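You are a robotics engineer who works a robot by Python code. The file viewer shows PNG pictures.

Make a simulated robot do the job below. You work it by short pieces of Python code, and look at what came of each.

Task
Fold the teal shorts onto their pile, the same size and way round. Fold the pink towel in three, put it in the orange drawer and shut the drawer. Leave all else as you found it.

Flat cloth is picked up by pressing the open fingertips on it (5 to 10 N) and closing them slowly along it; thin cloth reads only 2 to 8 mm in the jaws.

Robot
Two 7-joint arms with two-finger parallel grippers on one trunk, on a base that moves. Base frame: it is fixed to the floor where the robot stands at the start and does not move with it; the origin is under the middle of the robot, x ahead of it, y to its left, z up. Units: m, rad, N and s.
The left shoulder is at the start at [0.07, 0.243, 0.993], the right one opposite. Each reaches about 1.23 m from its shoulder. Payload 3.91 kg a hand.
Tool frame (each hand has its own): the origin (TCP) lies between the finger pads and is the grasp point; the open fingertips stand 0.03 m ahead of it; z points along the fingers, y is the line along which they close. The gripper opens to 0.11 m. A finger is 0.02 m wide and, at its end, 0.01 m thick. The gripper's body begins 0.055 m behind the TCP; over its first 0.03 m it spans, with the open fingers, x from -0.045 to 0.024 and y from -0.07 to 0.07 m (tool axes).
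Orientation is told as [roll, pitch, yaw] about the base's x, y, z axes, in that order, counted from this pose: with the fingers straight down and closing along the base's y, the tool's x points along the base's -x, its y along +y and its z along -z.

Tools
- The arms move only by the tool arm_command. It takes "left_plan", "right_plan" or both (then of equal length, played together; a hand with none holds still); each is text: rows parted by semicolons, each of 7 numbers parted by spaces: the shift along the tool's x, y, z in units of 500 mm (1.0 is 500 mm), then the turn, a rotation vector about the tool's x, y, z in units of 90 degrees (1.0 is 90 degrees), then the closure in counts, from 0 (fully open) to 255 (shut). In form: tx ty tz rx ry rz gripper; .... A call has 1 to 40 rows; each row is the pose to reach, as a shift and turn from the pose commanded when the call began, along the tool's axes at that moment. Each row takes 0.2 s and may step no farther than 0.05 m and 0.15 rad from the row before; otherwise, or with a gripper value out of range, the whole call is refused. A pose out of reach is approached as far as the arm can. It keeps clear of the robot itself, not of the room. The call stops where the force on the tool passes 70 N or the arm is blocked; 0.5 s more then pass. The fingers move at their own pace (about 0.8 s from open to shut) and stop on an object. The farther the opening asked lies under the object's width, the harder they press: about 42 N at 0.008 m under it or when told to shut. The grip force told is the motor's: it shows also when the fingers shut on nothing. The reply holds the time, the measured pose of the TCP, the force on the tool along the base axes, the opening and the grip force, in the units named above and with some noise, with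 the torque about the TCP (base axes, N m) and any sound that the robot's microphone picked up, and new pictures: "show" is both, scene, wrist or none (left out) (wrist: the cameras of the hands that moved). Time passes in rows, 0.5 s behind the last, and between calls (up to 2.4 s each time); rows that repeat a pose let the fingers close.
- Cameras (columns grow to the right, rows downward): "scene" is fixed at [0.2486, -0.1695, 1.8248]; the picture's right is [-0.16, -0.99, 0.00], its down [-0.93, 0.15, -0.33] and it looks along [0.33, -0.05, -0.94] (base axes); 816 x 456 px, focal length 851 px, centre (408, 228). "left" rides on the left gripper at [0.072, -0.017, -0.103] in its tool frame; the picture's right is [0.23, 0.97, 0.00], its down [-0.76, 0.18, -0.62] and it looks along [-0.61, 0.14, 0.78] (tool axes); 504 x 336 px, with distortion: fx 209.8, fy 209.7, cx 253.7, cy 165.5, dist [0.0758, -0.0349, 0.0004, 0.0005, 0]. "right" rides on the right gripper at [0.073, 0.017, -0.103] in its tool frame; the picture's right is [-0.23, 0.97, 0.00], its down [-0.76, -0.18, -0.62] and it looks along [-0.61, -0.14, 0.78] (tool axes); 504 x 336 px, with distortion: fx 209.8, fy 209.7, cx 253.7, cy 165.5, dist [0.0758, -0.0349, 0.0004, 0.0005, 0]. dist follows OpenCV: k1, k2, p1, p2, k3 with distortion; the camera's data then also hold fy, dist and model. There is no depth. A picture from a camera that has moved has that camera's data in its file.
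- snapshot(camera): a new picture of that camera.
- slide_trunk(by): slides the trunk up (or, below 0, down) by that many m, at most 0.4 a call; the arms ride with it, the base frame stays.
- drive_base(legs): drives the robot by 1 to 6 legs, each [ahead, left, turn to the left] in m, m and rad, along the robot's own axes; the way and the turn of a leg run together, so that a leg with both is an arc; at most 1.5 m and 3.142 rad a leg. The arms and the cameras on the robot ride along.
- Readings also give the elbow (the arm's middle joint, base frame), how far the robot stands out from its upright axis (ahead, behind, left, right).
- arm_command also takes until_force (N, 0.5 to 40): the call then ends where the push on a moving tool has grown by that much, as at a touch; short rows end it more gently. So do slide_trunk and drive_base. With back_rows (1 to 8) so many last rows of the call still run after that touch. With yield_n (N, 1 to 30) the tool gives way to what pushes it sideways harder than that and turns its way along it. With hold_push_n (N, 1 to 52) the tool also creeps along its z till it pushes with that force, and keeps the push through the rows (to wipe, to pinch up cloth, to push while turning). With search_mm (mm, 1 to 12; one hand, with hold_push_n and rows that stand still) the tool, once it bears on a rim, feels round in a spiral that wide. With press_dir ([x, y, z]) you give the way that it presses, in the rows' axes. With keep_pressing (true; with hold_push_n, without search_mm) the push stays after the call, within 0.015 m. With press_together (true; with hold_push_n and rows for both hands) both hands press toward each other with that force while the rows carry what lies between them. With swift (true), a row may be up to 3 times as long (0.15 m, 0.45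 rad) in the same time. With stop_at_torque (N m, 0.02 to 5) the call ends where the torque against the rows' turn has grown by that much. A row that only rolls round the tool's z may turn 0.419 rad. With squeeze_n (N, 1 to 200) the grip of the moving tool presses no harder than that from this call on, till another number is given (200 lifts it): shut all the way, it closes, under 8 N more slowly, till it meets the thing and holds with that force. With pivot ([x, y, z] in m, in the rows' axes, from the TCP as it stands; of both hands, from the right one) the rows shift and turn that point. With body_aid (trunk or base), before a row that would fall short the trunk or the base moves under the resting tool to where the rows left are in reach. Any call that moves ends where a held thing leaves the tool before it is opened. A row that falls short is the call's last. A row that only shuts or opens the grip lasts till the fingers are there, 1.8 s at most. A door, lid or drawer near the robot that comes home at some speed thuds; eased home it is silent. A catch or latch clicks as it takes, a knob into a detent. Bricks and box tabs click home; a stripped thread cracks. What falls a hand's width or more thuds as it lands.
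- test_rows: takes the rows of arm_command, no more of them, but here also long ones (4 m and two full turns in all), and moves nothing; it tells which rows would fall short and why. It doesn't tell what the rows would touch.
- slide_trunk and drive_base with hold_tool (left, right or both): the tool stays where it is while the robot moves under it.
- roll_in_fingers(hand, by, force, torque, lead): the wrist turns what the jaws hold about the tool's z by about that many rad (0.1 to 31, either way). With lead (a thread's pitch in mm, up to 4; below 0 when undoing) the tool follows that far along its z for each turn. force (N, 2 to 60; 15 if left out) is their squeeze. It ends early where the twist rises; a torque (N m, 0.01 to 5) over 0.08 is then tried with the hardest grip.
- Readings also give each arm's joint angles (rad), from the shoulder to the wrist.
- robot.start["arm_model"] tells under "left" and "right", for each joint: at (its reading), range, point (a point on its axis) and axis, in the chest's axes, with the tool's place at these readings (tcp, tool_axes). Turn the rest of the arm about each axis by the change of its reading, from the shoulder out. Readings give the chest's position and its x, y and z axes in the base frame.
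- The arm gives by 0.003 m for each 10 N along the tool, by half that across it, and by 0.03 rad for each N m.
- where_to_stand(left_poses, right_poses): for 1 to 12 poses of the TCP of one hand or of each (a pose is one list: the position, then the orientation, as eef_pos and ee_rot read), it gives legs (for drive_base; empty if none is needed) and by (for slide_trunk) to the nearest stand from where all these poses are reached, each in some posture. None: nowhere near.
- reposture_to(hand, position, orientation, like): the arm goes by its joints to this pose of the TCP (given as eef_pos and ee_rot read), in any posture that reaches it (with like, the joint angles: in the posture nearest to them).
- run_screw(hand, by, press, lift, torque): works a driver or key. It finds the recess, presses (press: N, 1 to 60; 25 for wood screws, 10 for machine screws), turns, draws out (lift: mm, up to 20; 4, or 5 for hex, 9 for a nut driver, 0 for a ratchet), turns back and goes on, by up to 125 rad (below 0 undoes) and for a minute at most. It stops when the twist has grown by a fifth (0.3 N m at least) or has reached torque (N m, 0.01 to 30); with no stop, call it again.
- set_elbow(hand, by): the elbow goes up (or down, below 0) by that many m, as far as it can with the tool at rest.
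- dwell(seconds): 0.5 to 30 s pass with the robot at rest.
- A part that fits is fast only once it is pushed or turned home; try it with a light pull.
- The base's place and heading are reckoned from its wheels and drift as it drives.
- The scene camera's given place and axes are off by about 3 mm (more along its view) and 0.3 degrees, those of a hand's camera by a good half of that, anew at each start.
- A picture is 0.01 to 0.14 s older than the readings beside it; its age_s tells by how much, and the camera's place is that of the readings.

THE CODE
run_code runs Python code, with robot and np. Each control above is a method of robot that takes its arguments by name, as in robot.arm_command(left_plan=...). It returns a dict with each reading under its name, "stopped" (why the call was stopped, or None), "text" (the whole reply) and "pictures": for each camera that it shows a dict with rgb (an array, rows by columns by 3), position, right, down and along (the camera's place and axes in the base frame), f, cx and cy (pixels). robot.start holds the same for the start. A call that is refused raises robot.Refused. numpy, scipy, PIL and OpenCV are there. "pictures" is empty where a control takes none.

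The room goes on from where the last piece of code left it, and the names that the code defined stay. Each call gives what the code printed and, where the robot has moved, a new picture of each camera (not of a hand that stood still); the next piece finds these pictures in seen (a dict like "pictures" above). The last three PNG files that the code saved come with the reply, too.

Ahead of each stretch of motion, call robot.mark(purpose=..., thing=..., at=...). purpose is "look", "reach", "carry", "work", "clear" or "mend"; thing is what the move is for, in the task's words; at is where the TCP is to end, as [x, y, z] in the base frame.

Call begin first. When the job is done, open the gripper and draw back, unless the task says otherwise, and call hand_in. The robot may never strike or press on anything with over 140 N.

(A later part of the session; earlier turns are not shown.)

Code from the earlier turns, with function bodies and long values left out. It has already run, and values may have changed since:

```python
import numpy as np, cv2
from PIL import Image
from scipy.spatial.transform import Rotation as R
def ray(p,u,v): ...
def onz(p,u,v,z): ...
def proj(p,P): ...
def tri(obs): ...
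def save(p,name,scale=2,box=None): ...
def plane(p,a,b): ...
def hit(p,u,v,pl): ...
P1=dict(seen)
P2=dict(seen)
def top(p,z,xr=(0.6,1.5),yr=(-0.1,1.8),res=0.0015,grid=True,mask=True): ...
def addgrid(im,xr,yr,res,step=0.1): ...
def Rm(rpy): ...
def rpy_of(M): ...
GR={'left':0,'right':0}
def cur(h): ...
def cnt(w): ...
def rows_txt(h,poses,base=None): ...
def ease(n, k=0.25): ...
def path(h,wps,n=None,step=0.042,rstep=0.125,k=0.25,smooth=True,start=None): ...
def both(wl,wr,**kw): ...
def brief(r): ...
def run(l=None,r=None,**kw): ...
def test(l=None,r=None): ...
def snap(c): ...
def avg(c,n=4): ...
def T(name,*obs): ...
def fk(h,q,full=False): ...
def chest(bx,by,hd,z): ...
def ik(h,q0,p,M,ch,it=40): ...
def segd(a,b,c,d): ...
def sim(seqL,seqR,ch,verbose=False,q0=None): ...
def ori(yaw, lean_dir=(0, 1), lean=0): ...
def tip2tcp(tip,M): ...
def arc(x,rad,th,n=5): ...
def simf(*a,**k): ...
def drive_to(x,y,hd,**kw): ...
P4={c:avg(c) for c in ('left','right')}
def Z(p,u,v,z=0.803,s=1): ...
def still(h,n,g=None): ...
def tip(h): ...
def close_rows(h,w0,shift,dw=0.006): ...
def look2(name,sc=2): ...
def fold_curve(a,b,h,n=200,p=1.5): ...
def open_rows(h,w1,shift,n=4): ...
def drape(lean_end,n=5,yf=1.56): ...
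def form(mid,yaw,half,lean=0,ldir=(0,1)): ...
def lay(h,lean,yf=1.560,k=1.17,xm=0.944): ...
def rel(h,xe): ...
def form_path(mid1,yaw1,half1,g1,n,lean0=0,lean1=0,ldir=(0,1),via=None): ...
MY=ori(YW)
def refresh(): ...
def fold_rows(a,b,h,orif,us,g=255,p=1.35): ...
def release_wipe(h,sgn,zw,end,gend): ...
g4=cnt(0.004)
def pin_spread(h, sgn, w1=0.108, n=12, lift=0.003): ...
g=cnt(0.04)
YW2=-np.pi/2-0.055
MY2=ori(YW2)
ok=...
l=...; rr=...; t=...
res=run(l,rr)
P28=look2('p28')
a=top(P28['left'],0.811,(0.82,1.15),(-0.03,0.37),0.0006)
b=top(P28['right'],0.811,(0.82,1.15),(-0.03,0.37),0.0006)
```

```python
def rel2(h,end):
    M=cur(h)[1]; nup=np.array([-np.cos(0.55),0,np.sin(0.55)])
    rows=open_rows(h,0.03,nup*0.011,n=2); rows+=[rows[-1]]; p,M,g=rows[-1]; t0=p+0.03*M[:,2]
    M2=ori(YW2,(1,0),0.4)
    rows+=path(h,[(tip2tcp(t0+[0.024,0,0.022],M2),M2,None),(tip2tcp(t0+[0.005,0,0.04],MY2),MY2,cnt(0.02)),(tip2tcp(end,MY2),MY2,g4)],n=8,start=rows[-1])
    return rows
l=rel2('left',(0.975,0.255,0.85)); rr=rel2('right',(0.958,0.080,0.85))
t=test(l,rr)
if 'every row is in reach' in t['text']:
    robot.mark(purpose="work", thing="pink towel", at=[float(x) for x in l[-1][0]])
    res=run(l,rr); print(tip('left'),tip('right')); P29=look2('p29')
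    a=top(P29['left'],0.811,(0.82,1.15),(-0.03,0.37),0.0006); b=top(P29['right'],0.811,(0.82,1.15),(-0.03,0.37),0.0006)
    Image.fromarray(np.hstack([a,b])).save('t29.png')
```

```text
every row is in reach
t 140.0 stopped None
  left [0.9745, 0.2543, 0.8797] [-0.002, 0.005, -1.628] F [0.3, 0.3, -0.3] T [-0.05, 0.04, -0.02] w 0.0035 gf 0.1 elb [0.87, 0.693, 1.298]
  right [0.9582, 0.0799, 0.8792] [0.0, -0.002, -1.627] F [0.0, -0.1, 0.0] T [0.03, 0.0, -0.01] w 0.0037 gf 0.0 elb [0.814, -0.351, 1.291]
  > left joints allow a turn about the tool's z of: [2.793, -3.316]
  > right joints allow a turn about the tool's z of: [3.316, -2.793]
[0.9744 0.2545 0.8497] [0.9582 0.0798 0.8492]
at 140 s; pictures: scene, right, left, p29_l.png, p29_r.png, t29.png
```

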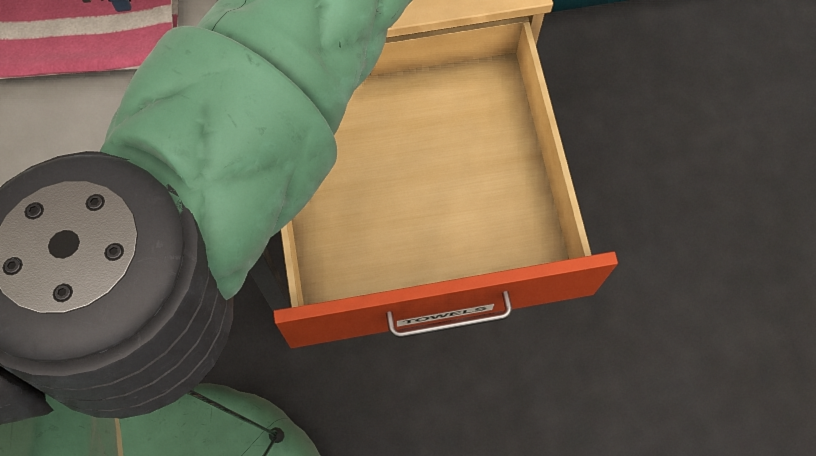

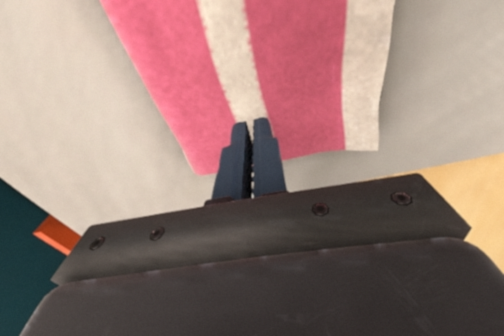

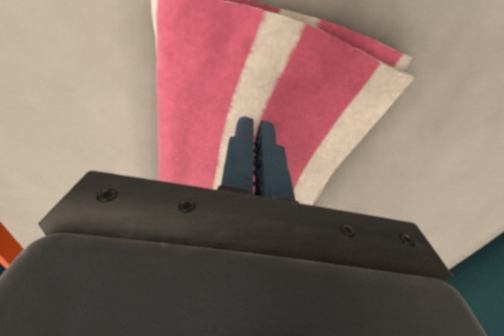

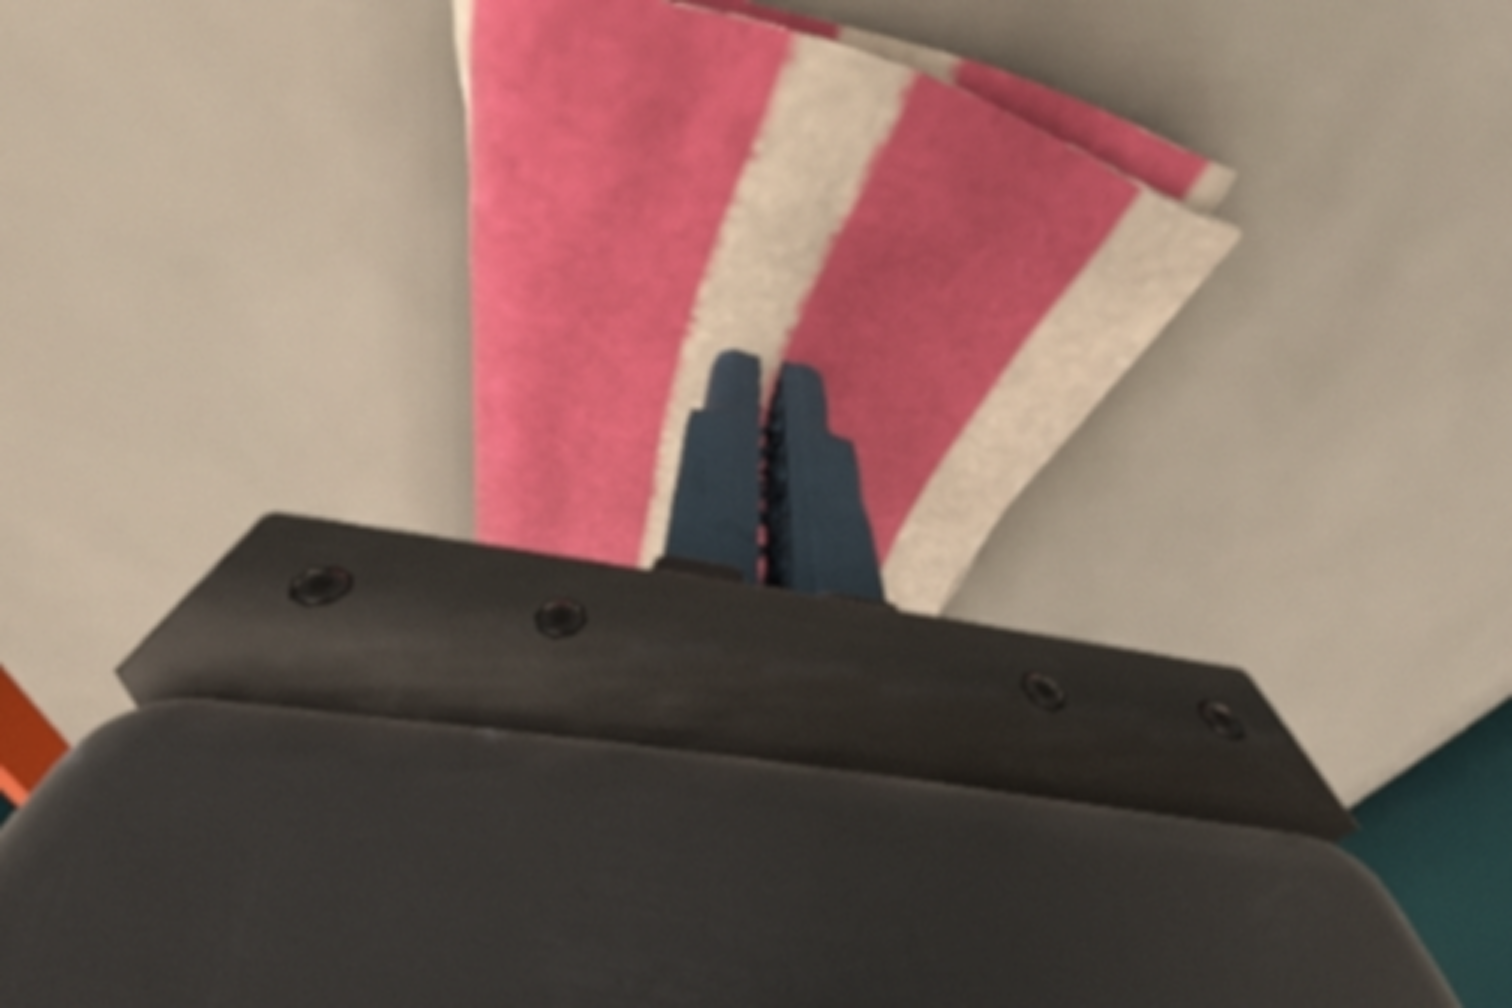

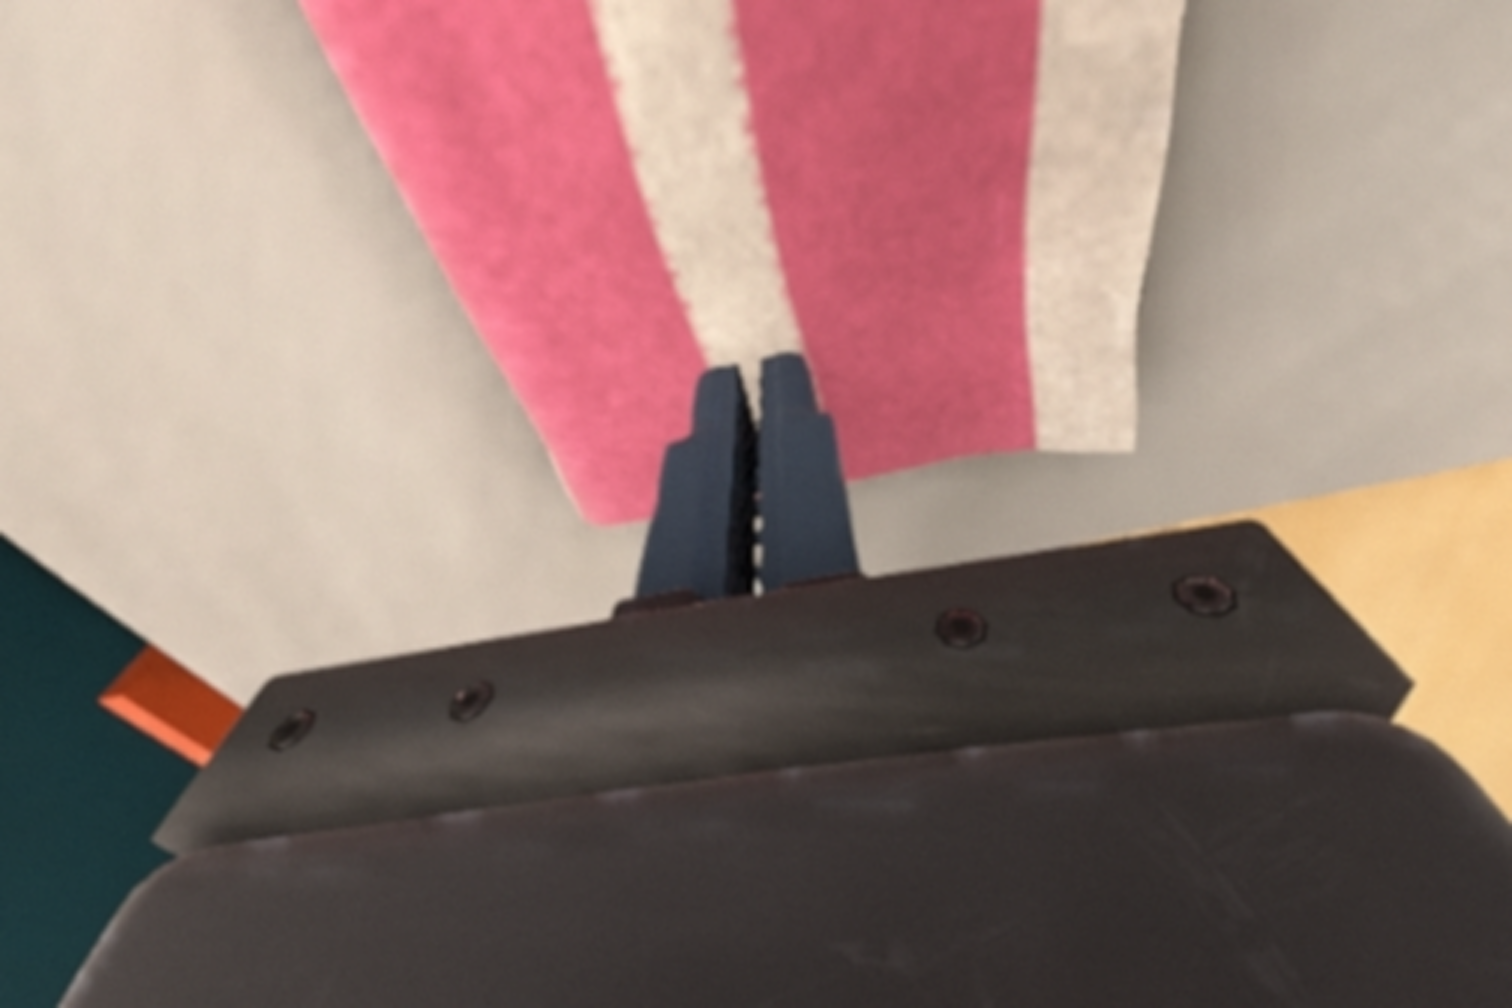

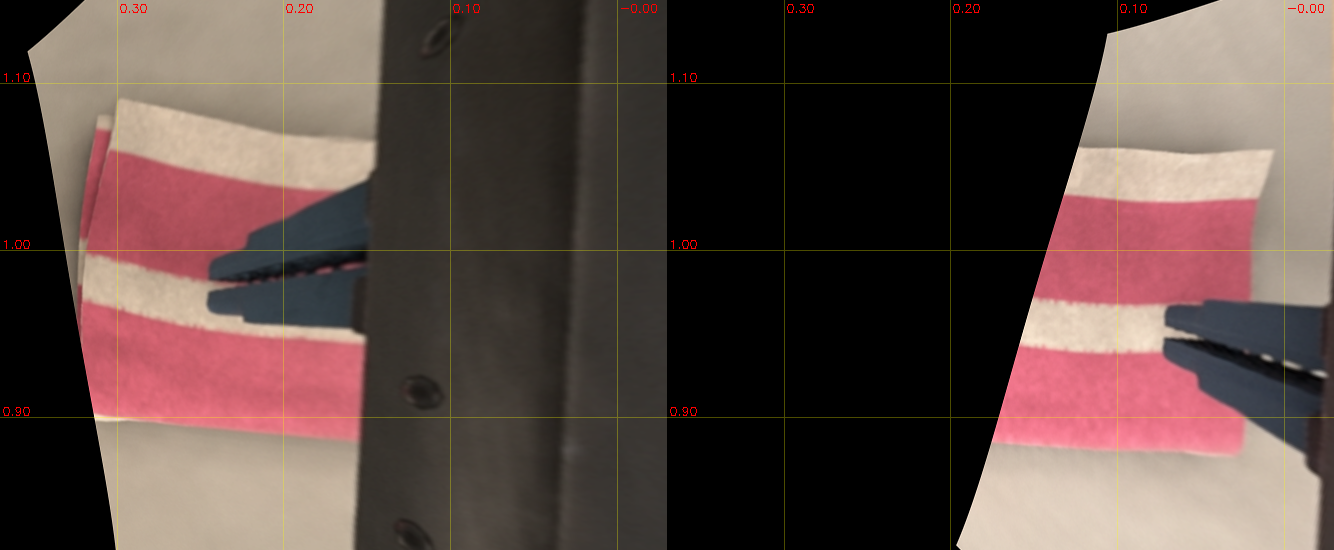

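```python
S2=P2['scene']; L1=P1['left']; R1=P1['right']
save(R1,'z1.png',6,(260,0,504,170)); save(L1,'z2.png',6,(0,0,250,180)); save(S2,'z3.png',3,(220,0,640,360))
```

```text
at 140 s; pictures: z1.png, z2.png, z3.png
```

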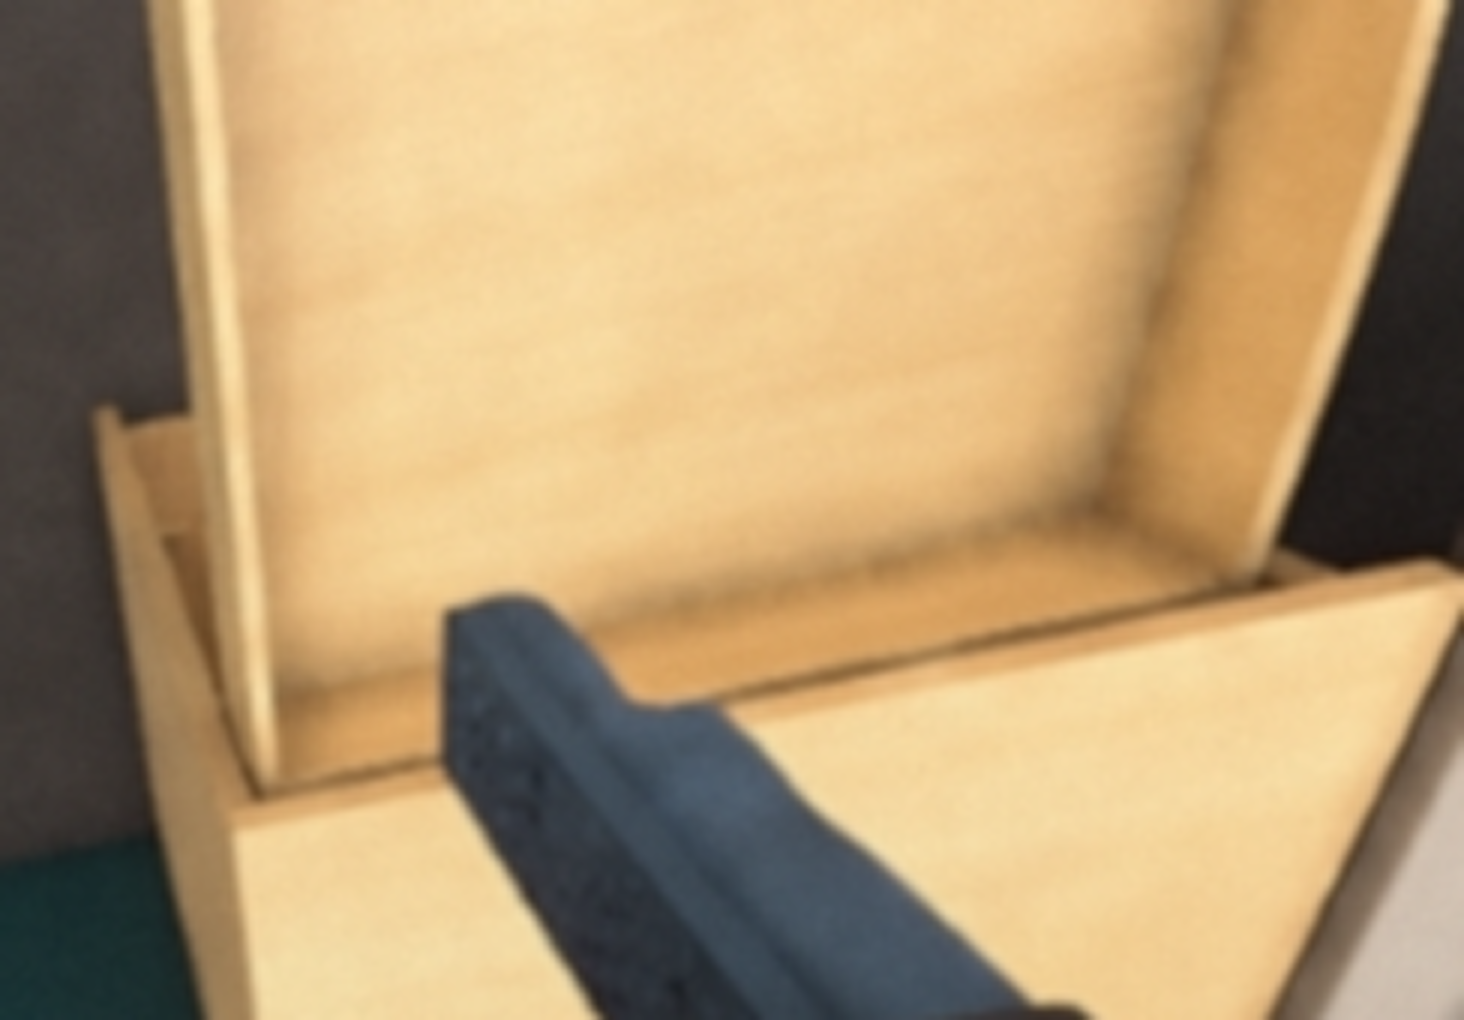

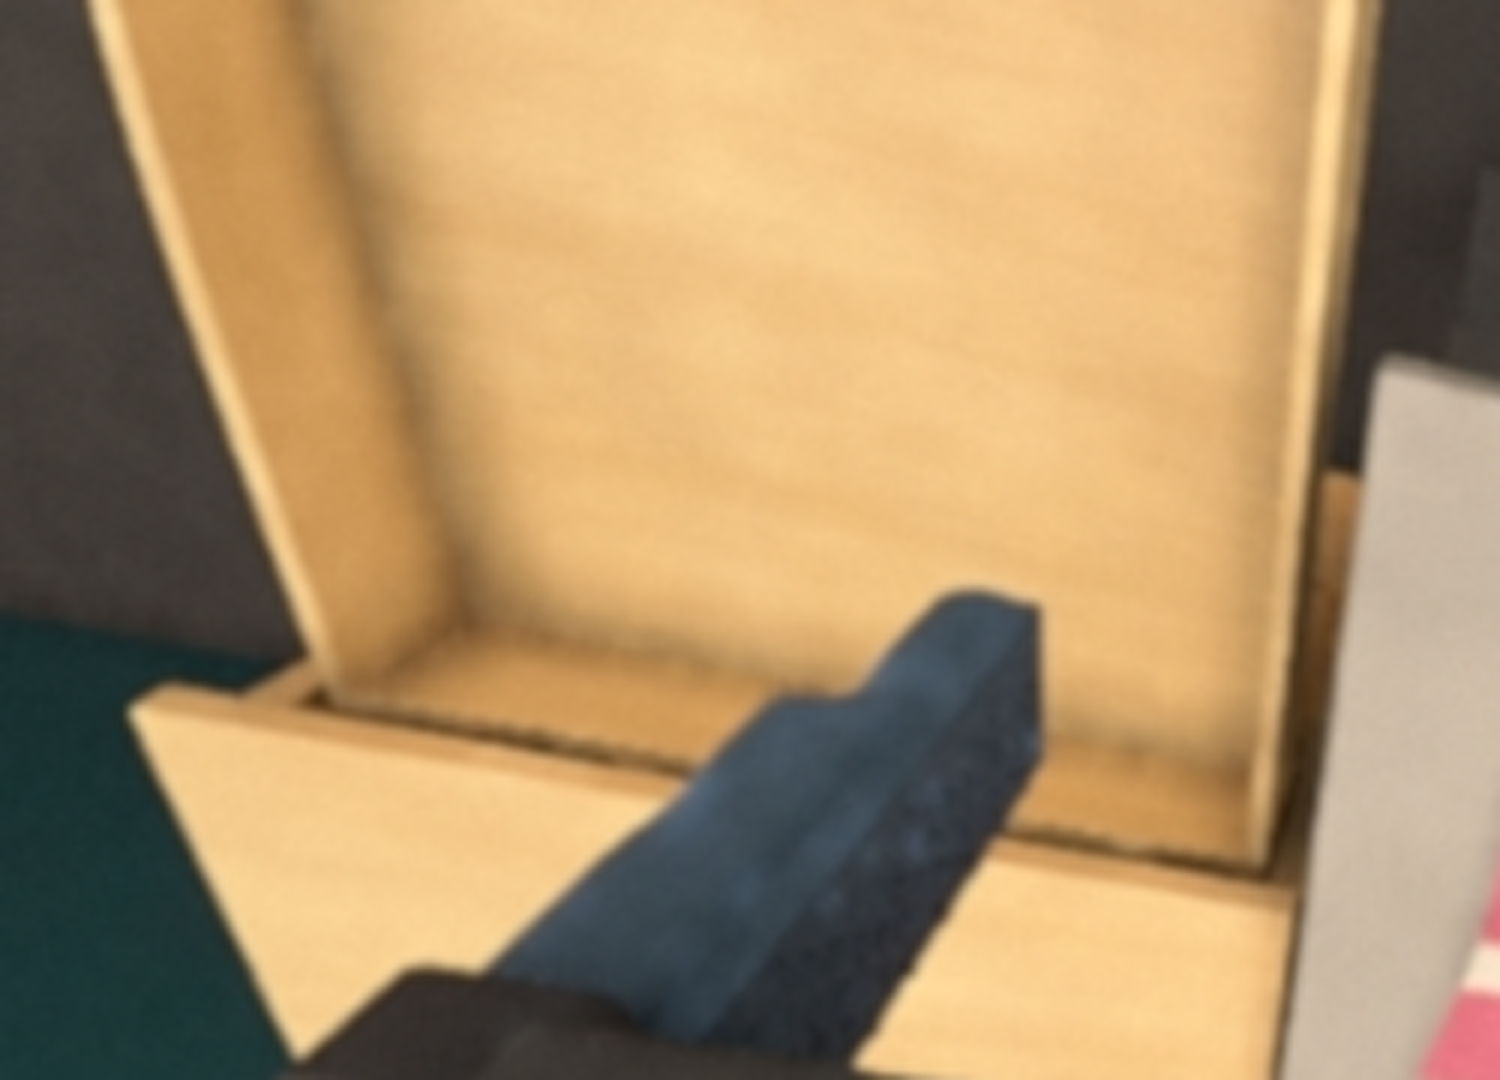

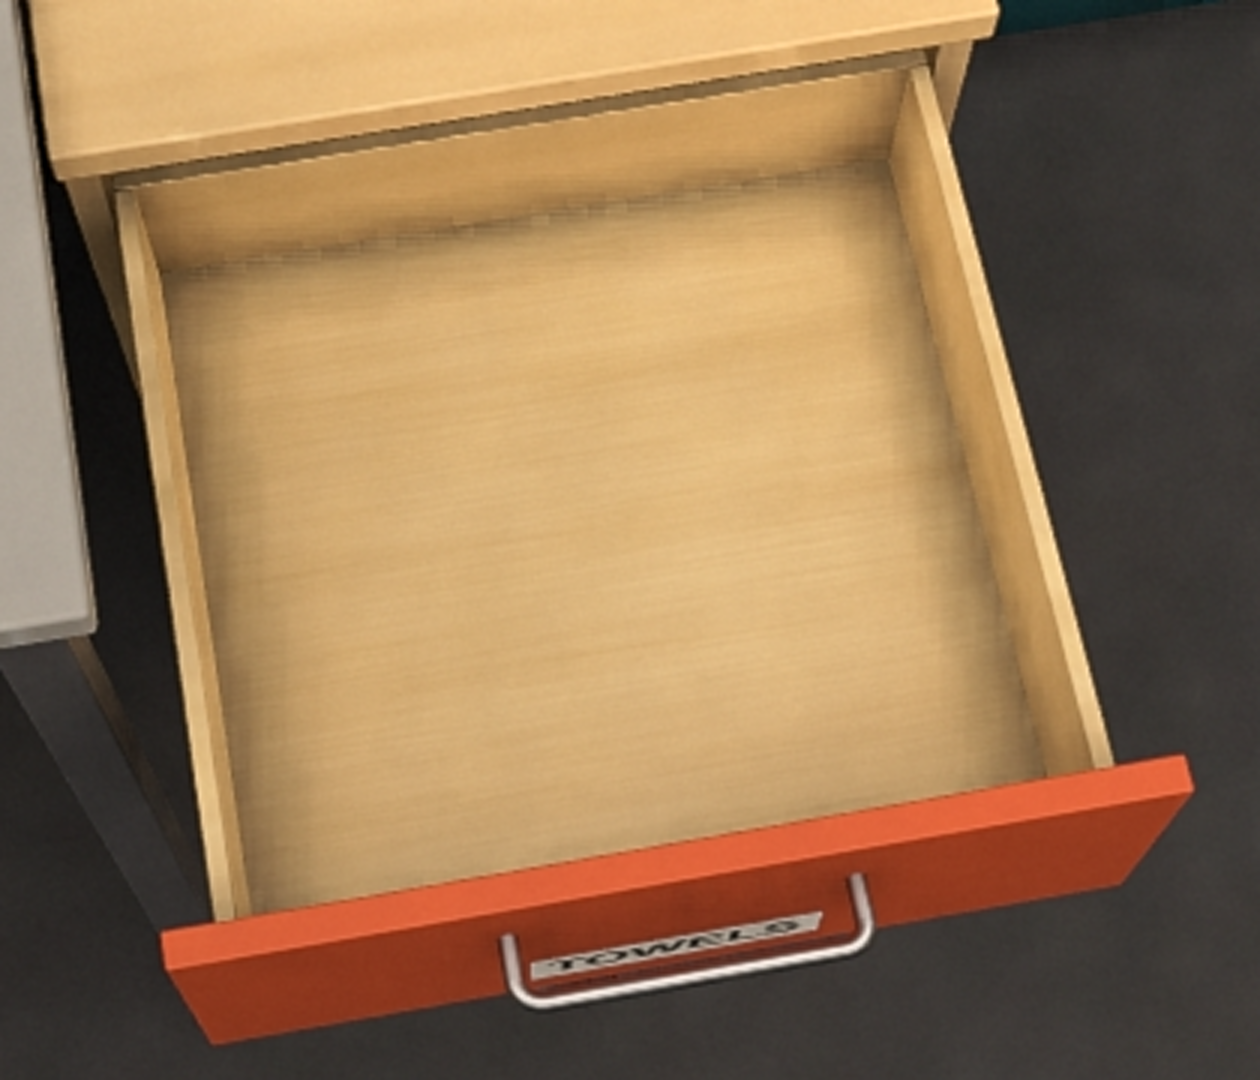

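```python
def s_(u,v): return (S2,220+u/3-1/3,v/3-1/3)
def r_(u,v): return (R1,260+u/6-0.42,v/6-0.42)
def l_(u,v): return (L1,u/6-0.42,v/6-0.42)
print('floor back left',tri([s_(168,272),r_(1108,505),l_(1245,765)]))
print('floor back right',tri([s_(888,157),l_(462,622)]))
print('rim back left',tri([s_(124,191),r_(1252,578),l_(1260,860)]))
print('rim back right',tri([s_(921,68),r_(268,785),l_(335,695)]))
print('top front right',tri([s_(998,10),r_(236,828),l_(130,712)]))
print('top front left',tri([s_(52,158),r_(1462,592)]))
for z in (0.72,0.735,0.75):
    print(z,'front top',[onz(*s_(u,v),z)[:2].round(3).tolist() for u,v in [(162,934),(166,969),(1184,756),(1193,788)]])
# front face: plane x=const
def onx(p,u,v,x):
    d=ray(p,u,v); o=np.array(p['position']); return o+d*(x-o[0])/d[0]
for x in (0.524,0.528,0.532):
    print(x,[onx(*s_(u,v),x).round(3).tolist() for u,v in [(166,969),(214,1044),(1193,788),(1122,884),(508,940),(857,879)]])
print('front right corner',tri([s_(1193,788),(P4['right'],1,168)]))
```

```text
floor back left (array([ 0.9237, -0.0774,  0.6439]), [[4.1, -2.6], [0.8, -1.3], [1.8, 0.3]])
floor back right (array([ 0.9272, -0.4536,  0.6489]), [[-0.3, -2.0], [0.0, -1.2]])
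rim back left (array([ 0.9368, -0.0614,  0.71  ]), [[0.8, -3.4], [0.2, -1.5], [0.6, -0.3]])
rim back right (array([ 0.9413, -0.4702,  0.7103]), [[2.3, -3.3], [0.8, -0.7], [1.0, -0.9]])
top front right (array([ 0.9218, -0.4947,  0.7778]), [[2.4, -1.4], [1.0, 0.2], [1.0, -0.9]])
top front left (array([ 0.9244, -0.0333,  0.7686]), [[-0.6, -3.5], [-0.2, -2.2]])
0.72 front top [[0.548, -0.038], [0.532, -0.038], [0.555, -0.505], [0.54, -0.506]]
0.735 front top [[0.544, -0.039], [0.528, -0.039], [0.551, -0.501], [0.536, -0.501]]
0.75 front top [[0.54, -0.041], [0.524, -0.041], [0.547, -0.496], [0.532, -0.496]]
0.524 [[0.524, -0.041, 0.752], [0.524, -0.041, 0.592], [0.524, -0.487, 0.78], [0.524, -0.49, 0.621], [0.524, -0.189, 0.706], [0.524, -0.348, 0.715]]
0.528 [[0.528, -0.04, 0.736], [0.528, -0.039, 0.574], [0.528, -0.492, 0.765], [0.528, -0.494, 0.603], [0.528, -0.189, 0.69], [0.528, -0.35, 0.699]]
0.532 [[0.532, -0.038, 0.72], [0.532, -0.038, 0.556], [0.532, -0.497, 0.75], [0.532, -0.499, 0.586], [0.532, -0.19, 0.673], [0.532, -0.353, 0.683]]
front right corner (array([ 0.5311, -0.4961,  0.7502]), [[-0.1, 0.6], [0.0, 0.2]])
at 140 s; pictures: none, as the robot has not moved
```

```python
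YW3=-np.pi/2-0.095; MY3=ori(YW3); g=cnt(0.06)
l,rr=both([(tip2tcp((1.025,0.249,0.84),MY3),MY3,g),(tip2tcp((1.032,0.248,0.814),MY3),MY3,g)],[(tip2tcp((1.008,0.075,0.84),MY3),MY3,g),(tip2tcp((1.0145,0.074,0.814),MY3),MY3,g)],n=6)
robot.mark(purpose="reach", thing="pink towel", at=[float(x) for x in l[-1][0]])
res=run(l,rr); print(tip('left'),tip('right'))
if res['stopped'] is None:
    res=run(still('left',4),still('right',4),hold_push_n=9); print(tip('left'),tip('right'))
    if min(res['left_contact_force'][2],res['right_contact_force'][2])>5.5:
        sh=np.array([-0.026,0.0025,0])
        res=run(close_rows('left',0.060,sh),close_rows('right',0.060,sh),hold_push_n=9); print(tip('left'),tip('right'))
P30=look2('p30')
```

```text
t 141.6 stopped None
  left [1.0322, 0.2481, 0.8455] [0.002, -0.005, -1.663] F [0.4, -0.2, 1.7] T [0.0, -0.01, -0.03] w 0.06 gf 0.0 elb [0.879, 0.668, 1.278]
  right [1.0142, 0.0741, 0.8456] [0.0, 0.0, -1.66] F [0.1, 0.5, 2.5] T [-0.01, -0.07, 0.02] w 0.0596 gf 0.1 elb [0.825, -0.332, 1.274]
  > left joints allow a turn about the tool's z of: [2.618, -3.491]
  > right joints allow a turn about the tool's z of: [3.316, -2.793]
[1.0322 0.2479 0.8155] [1.0142 0.0741 0.8156]
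t 142.7 stopped None
  left [1.0321, 0.2472, 0.8429] [0.007, -0.007, -1.667] F [-0.3, -1.9, 8.0] T [-0.11, -0.22, -0.1] w 0.06 gf 0.0 elb [0.878, 0.668, 1.276]
  right [1.0145, 0.0743, 0.8417] [0.002, 0.0, -1.66] F [1.1, 0.7, 4.4] T [0.02, -0.05, 0.05] w 0.0596 gf 0.1 elb [0.825, -0.331, 1.272]
  > left joints allow a turn about the tool's z of: [2.618, -3.491]
  > right joints allow a turn about the tool's z of: [3.316, -2.793]
[1.0323 0.247  0.8129] [1.0146 0.0743 0.8117]
at 143 s; pictures: scene, right, left, p30_l.png, p30_r.png
```

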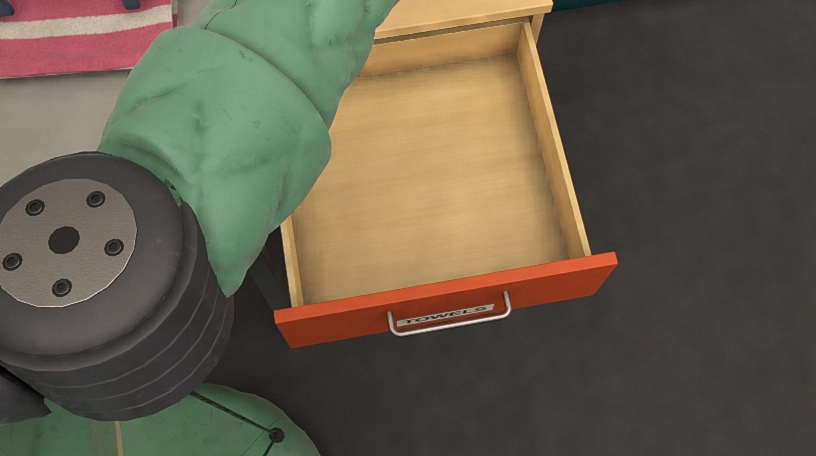

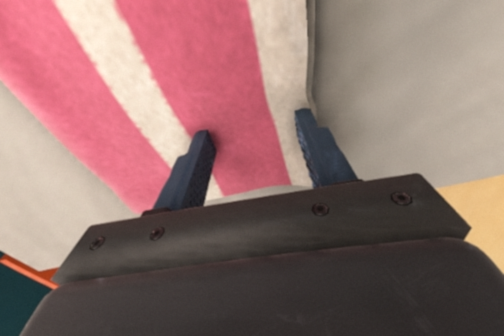

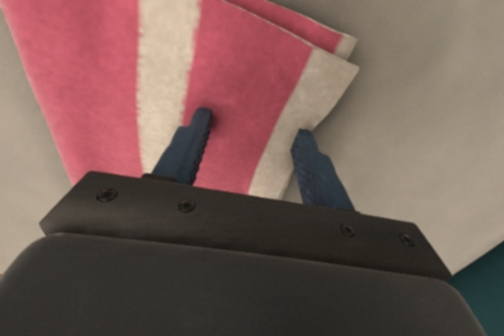

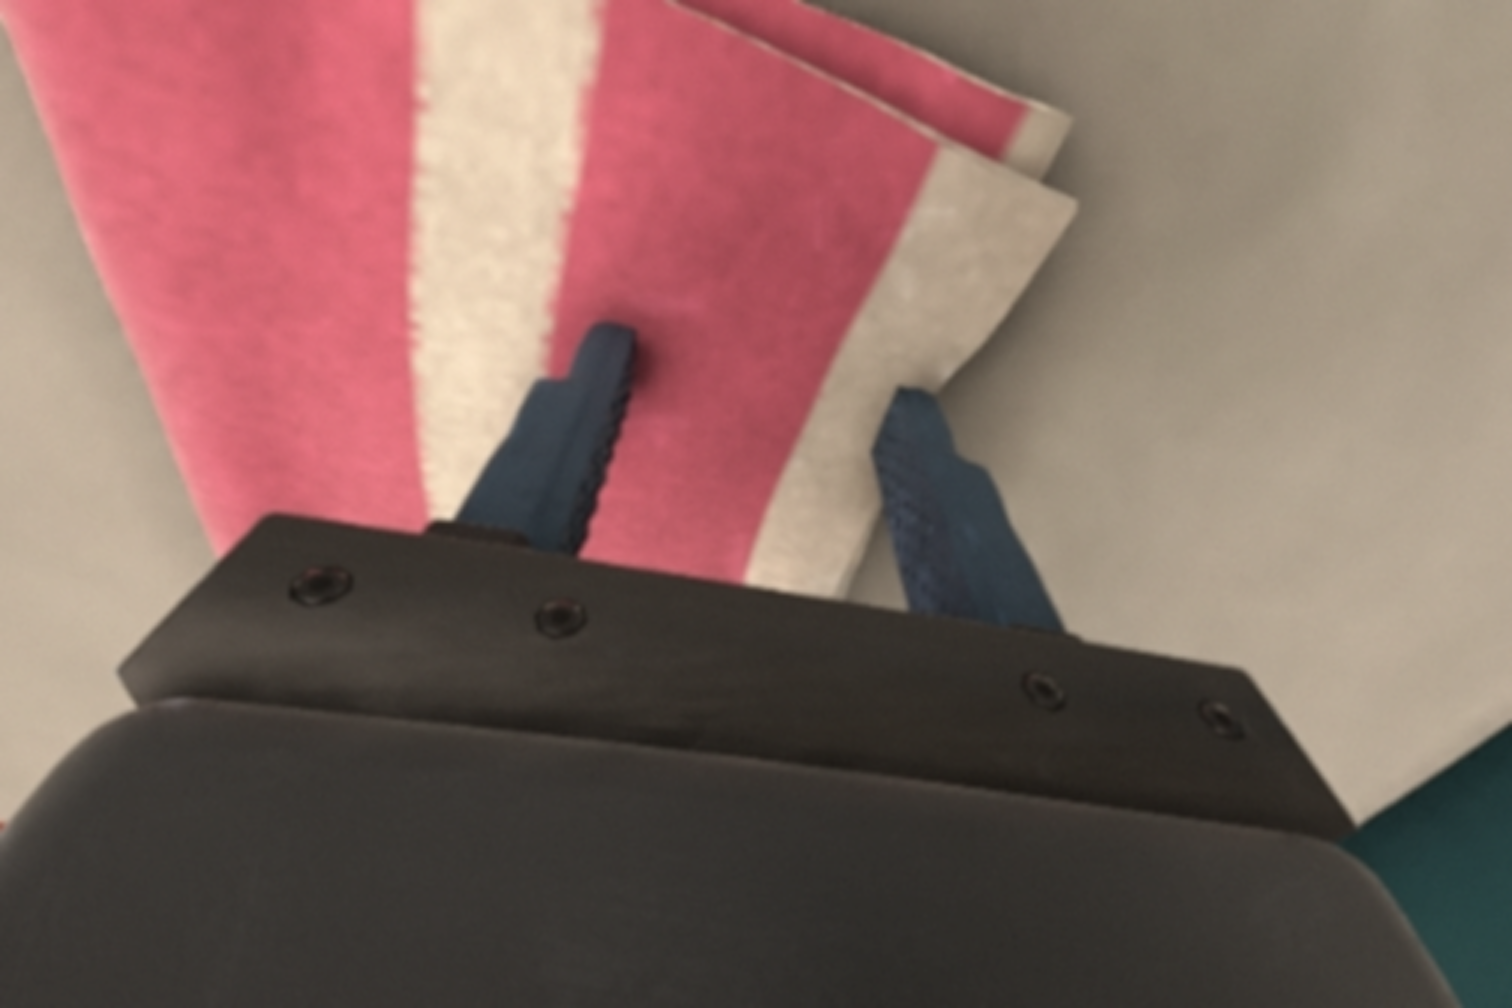

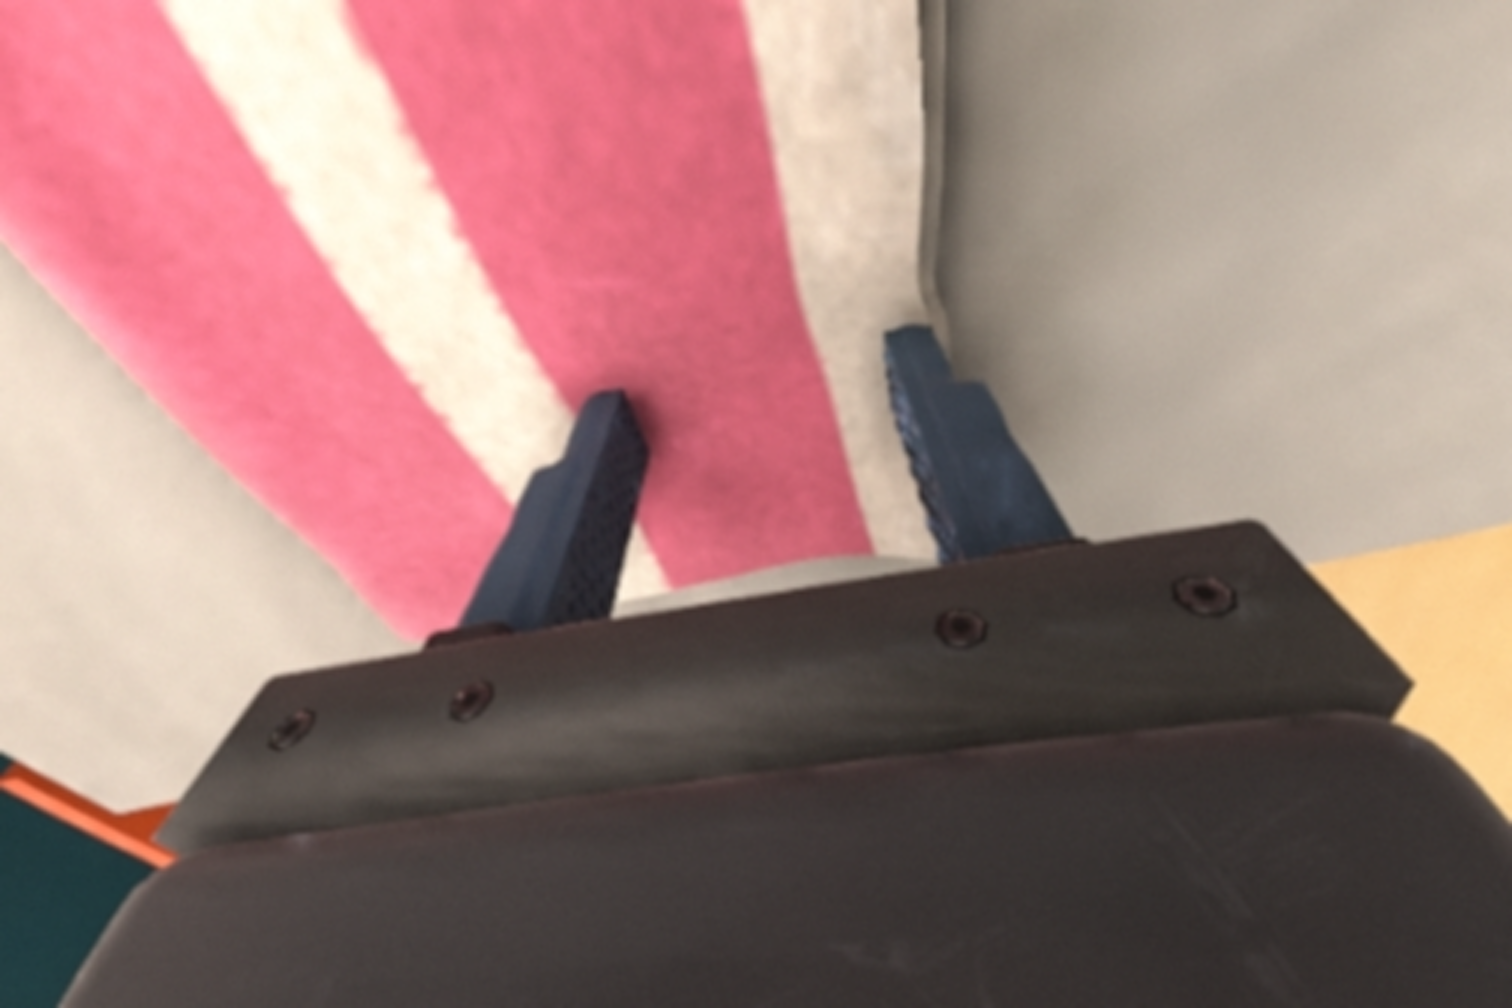

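```python
def tilted(h,ph,n):
    p,M=cur(h); t0=tip(h); Mi=R.from_rotvec([0,-ph,0]).as_matrix()@M; t1=t0+[0,0,-0.02*ph]
    return [(tip2tcp(t1,Mi),Mi,GR[h])]*n
res=run(tilted('left',0.035,5),tilted('right',0.012,5),hold_push_n=10); print(tip('left'),tip('right'))
if min(res['left_contact_force'][2],res['right_contact_force'][2])>6:
    sh=np.array([-0.026,0.0025,-0.001])
    res=run(close_rows('left',0.060,sh),close_rows('right',0.060,sh),hold_push_n=10); print(tip('left'),tip('right'))
P31=look2('p31')
```

```text
t 144.0 stopped None
  left [1.0315, 0.2473, 0.8416] [0.045, -0.002, -1.67] F [-0.3, -1.4, 9.6] T [-0.1, -0.17, -0.1] w 0.06 gf 0.2 elb [0.878, 0.669, 1.276]
  right [1.0146, 0.0748, 0.8397] [0.011, 0.002, -1.656] F [-0.7, -0.6, 9.8] T [-0.04, 0.04, 0.09] w 0.0596 gf 0.0 elb [0.826, -0.33, 1.27]
  > left joints allow a turn about the tool's z of: [2.618, -3.491]
  > right joints allow a turn about the tool's z of: [3.316, -2.793]
[1.0328 0.2471 0.8116] [1.0149 0.0748 0.8097]
t 146.5 stopped None
  left [1.0087, 0.2494, 0.8409] [0.047, 0.0, -1.667] F [3.5, -1.4, 11.6] T [0.0, -0.13, -0.02] w 0.012 gf 40.2 elb [0.874, 0.676, 1.274]
  right [0.9915, 0.0774, 0.8409] [0.016, -0.005, -1.66] F [3.8, 0.0, 10.6] T [-0.02, -0.05, 0.03] w 0.0122 gf 39.6 elb [0.821, -0.336, 1.269]
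  > left joints allow a turn about the tool's z of: [2.793, -4.363]
  > right joints allow a turn about the tool's z of: [3.316, -2.793]
[1.0101 0.2493 0.8109] [0.992  0.0772 0.8109]
at 147 s; pictures: scene, right, left, p31_l.png, p31_r.png
```

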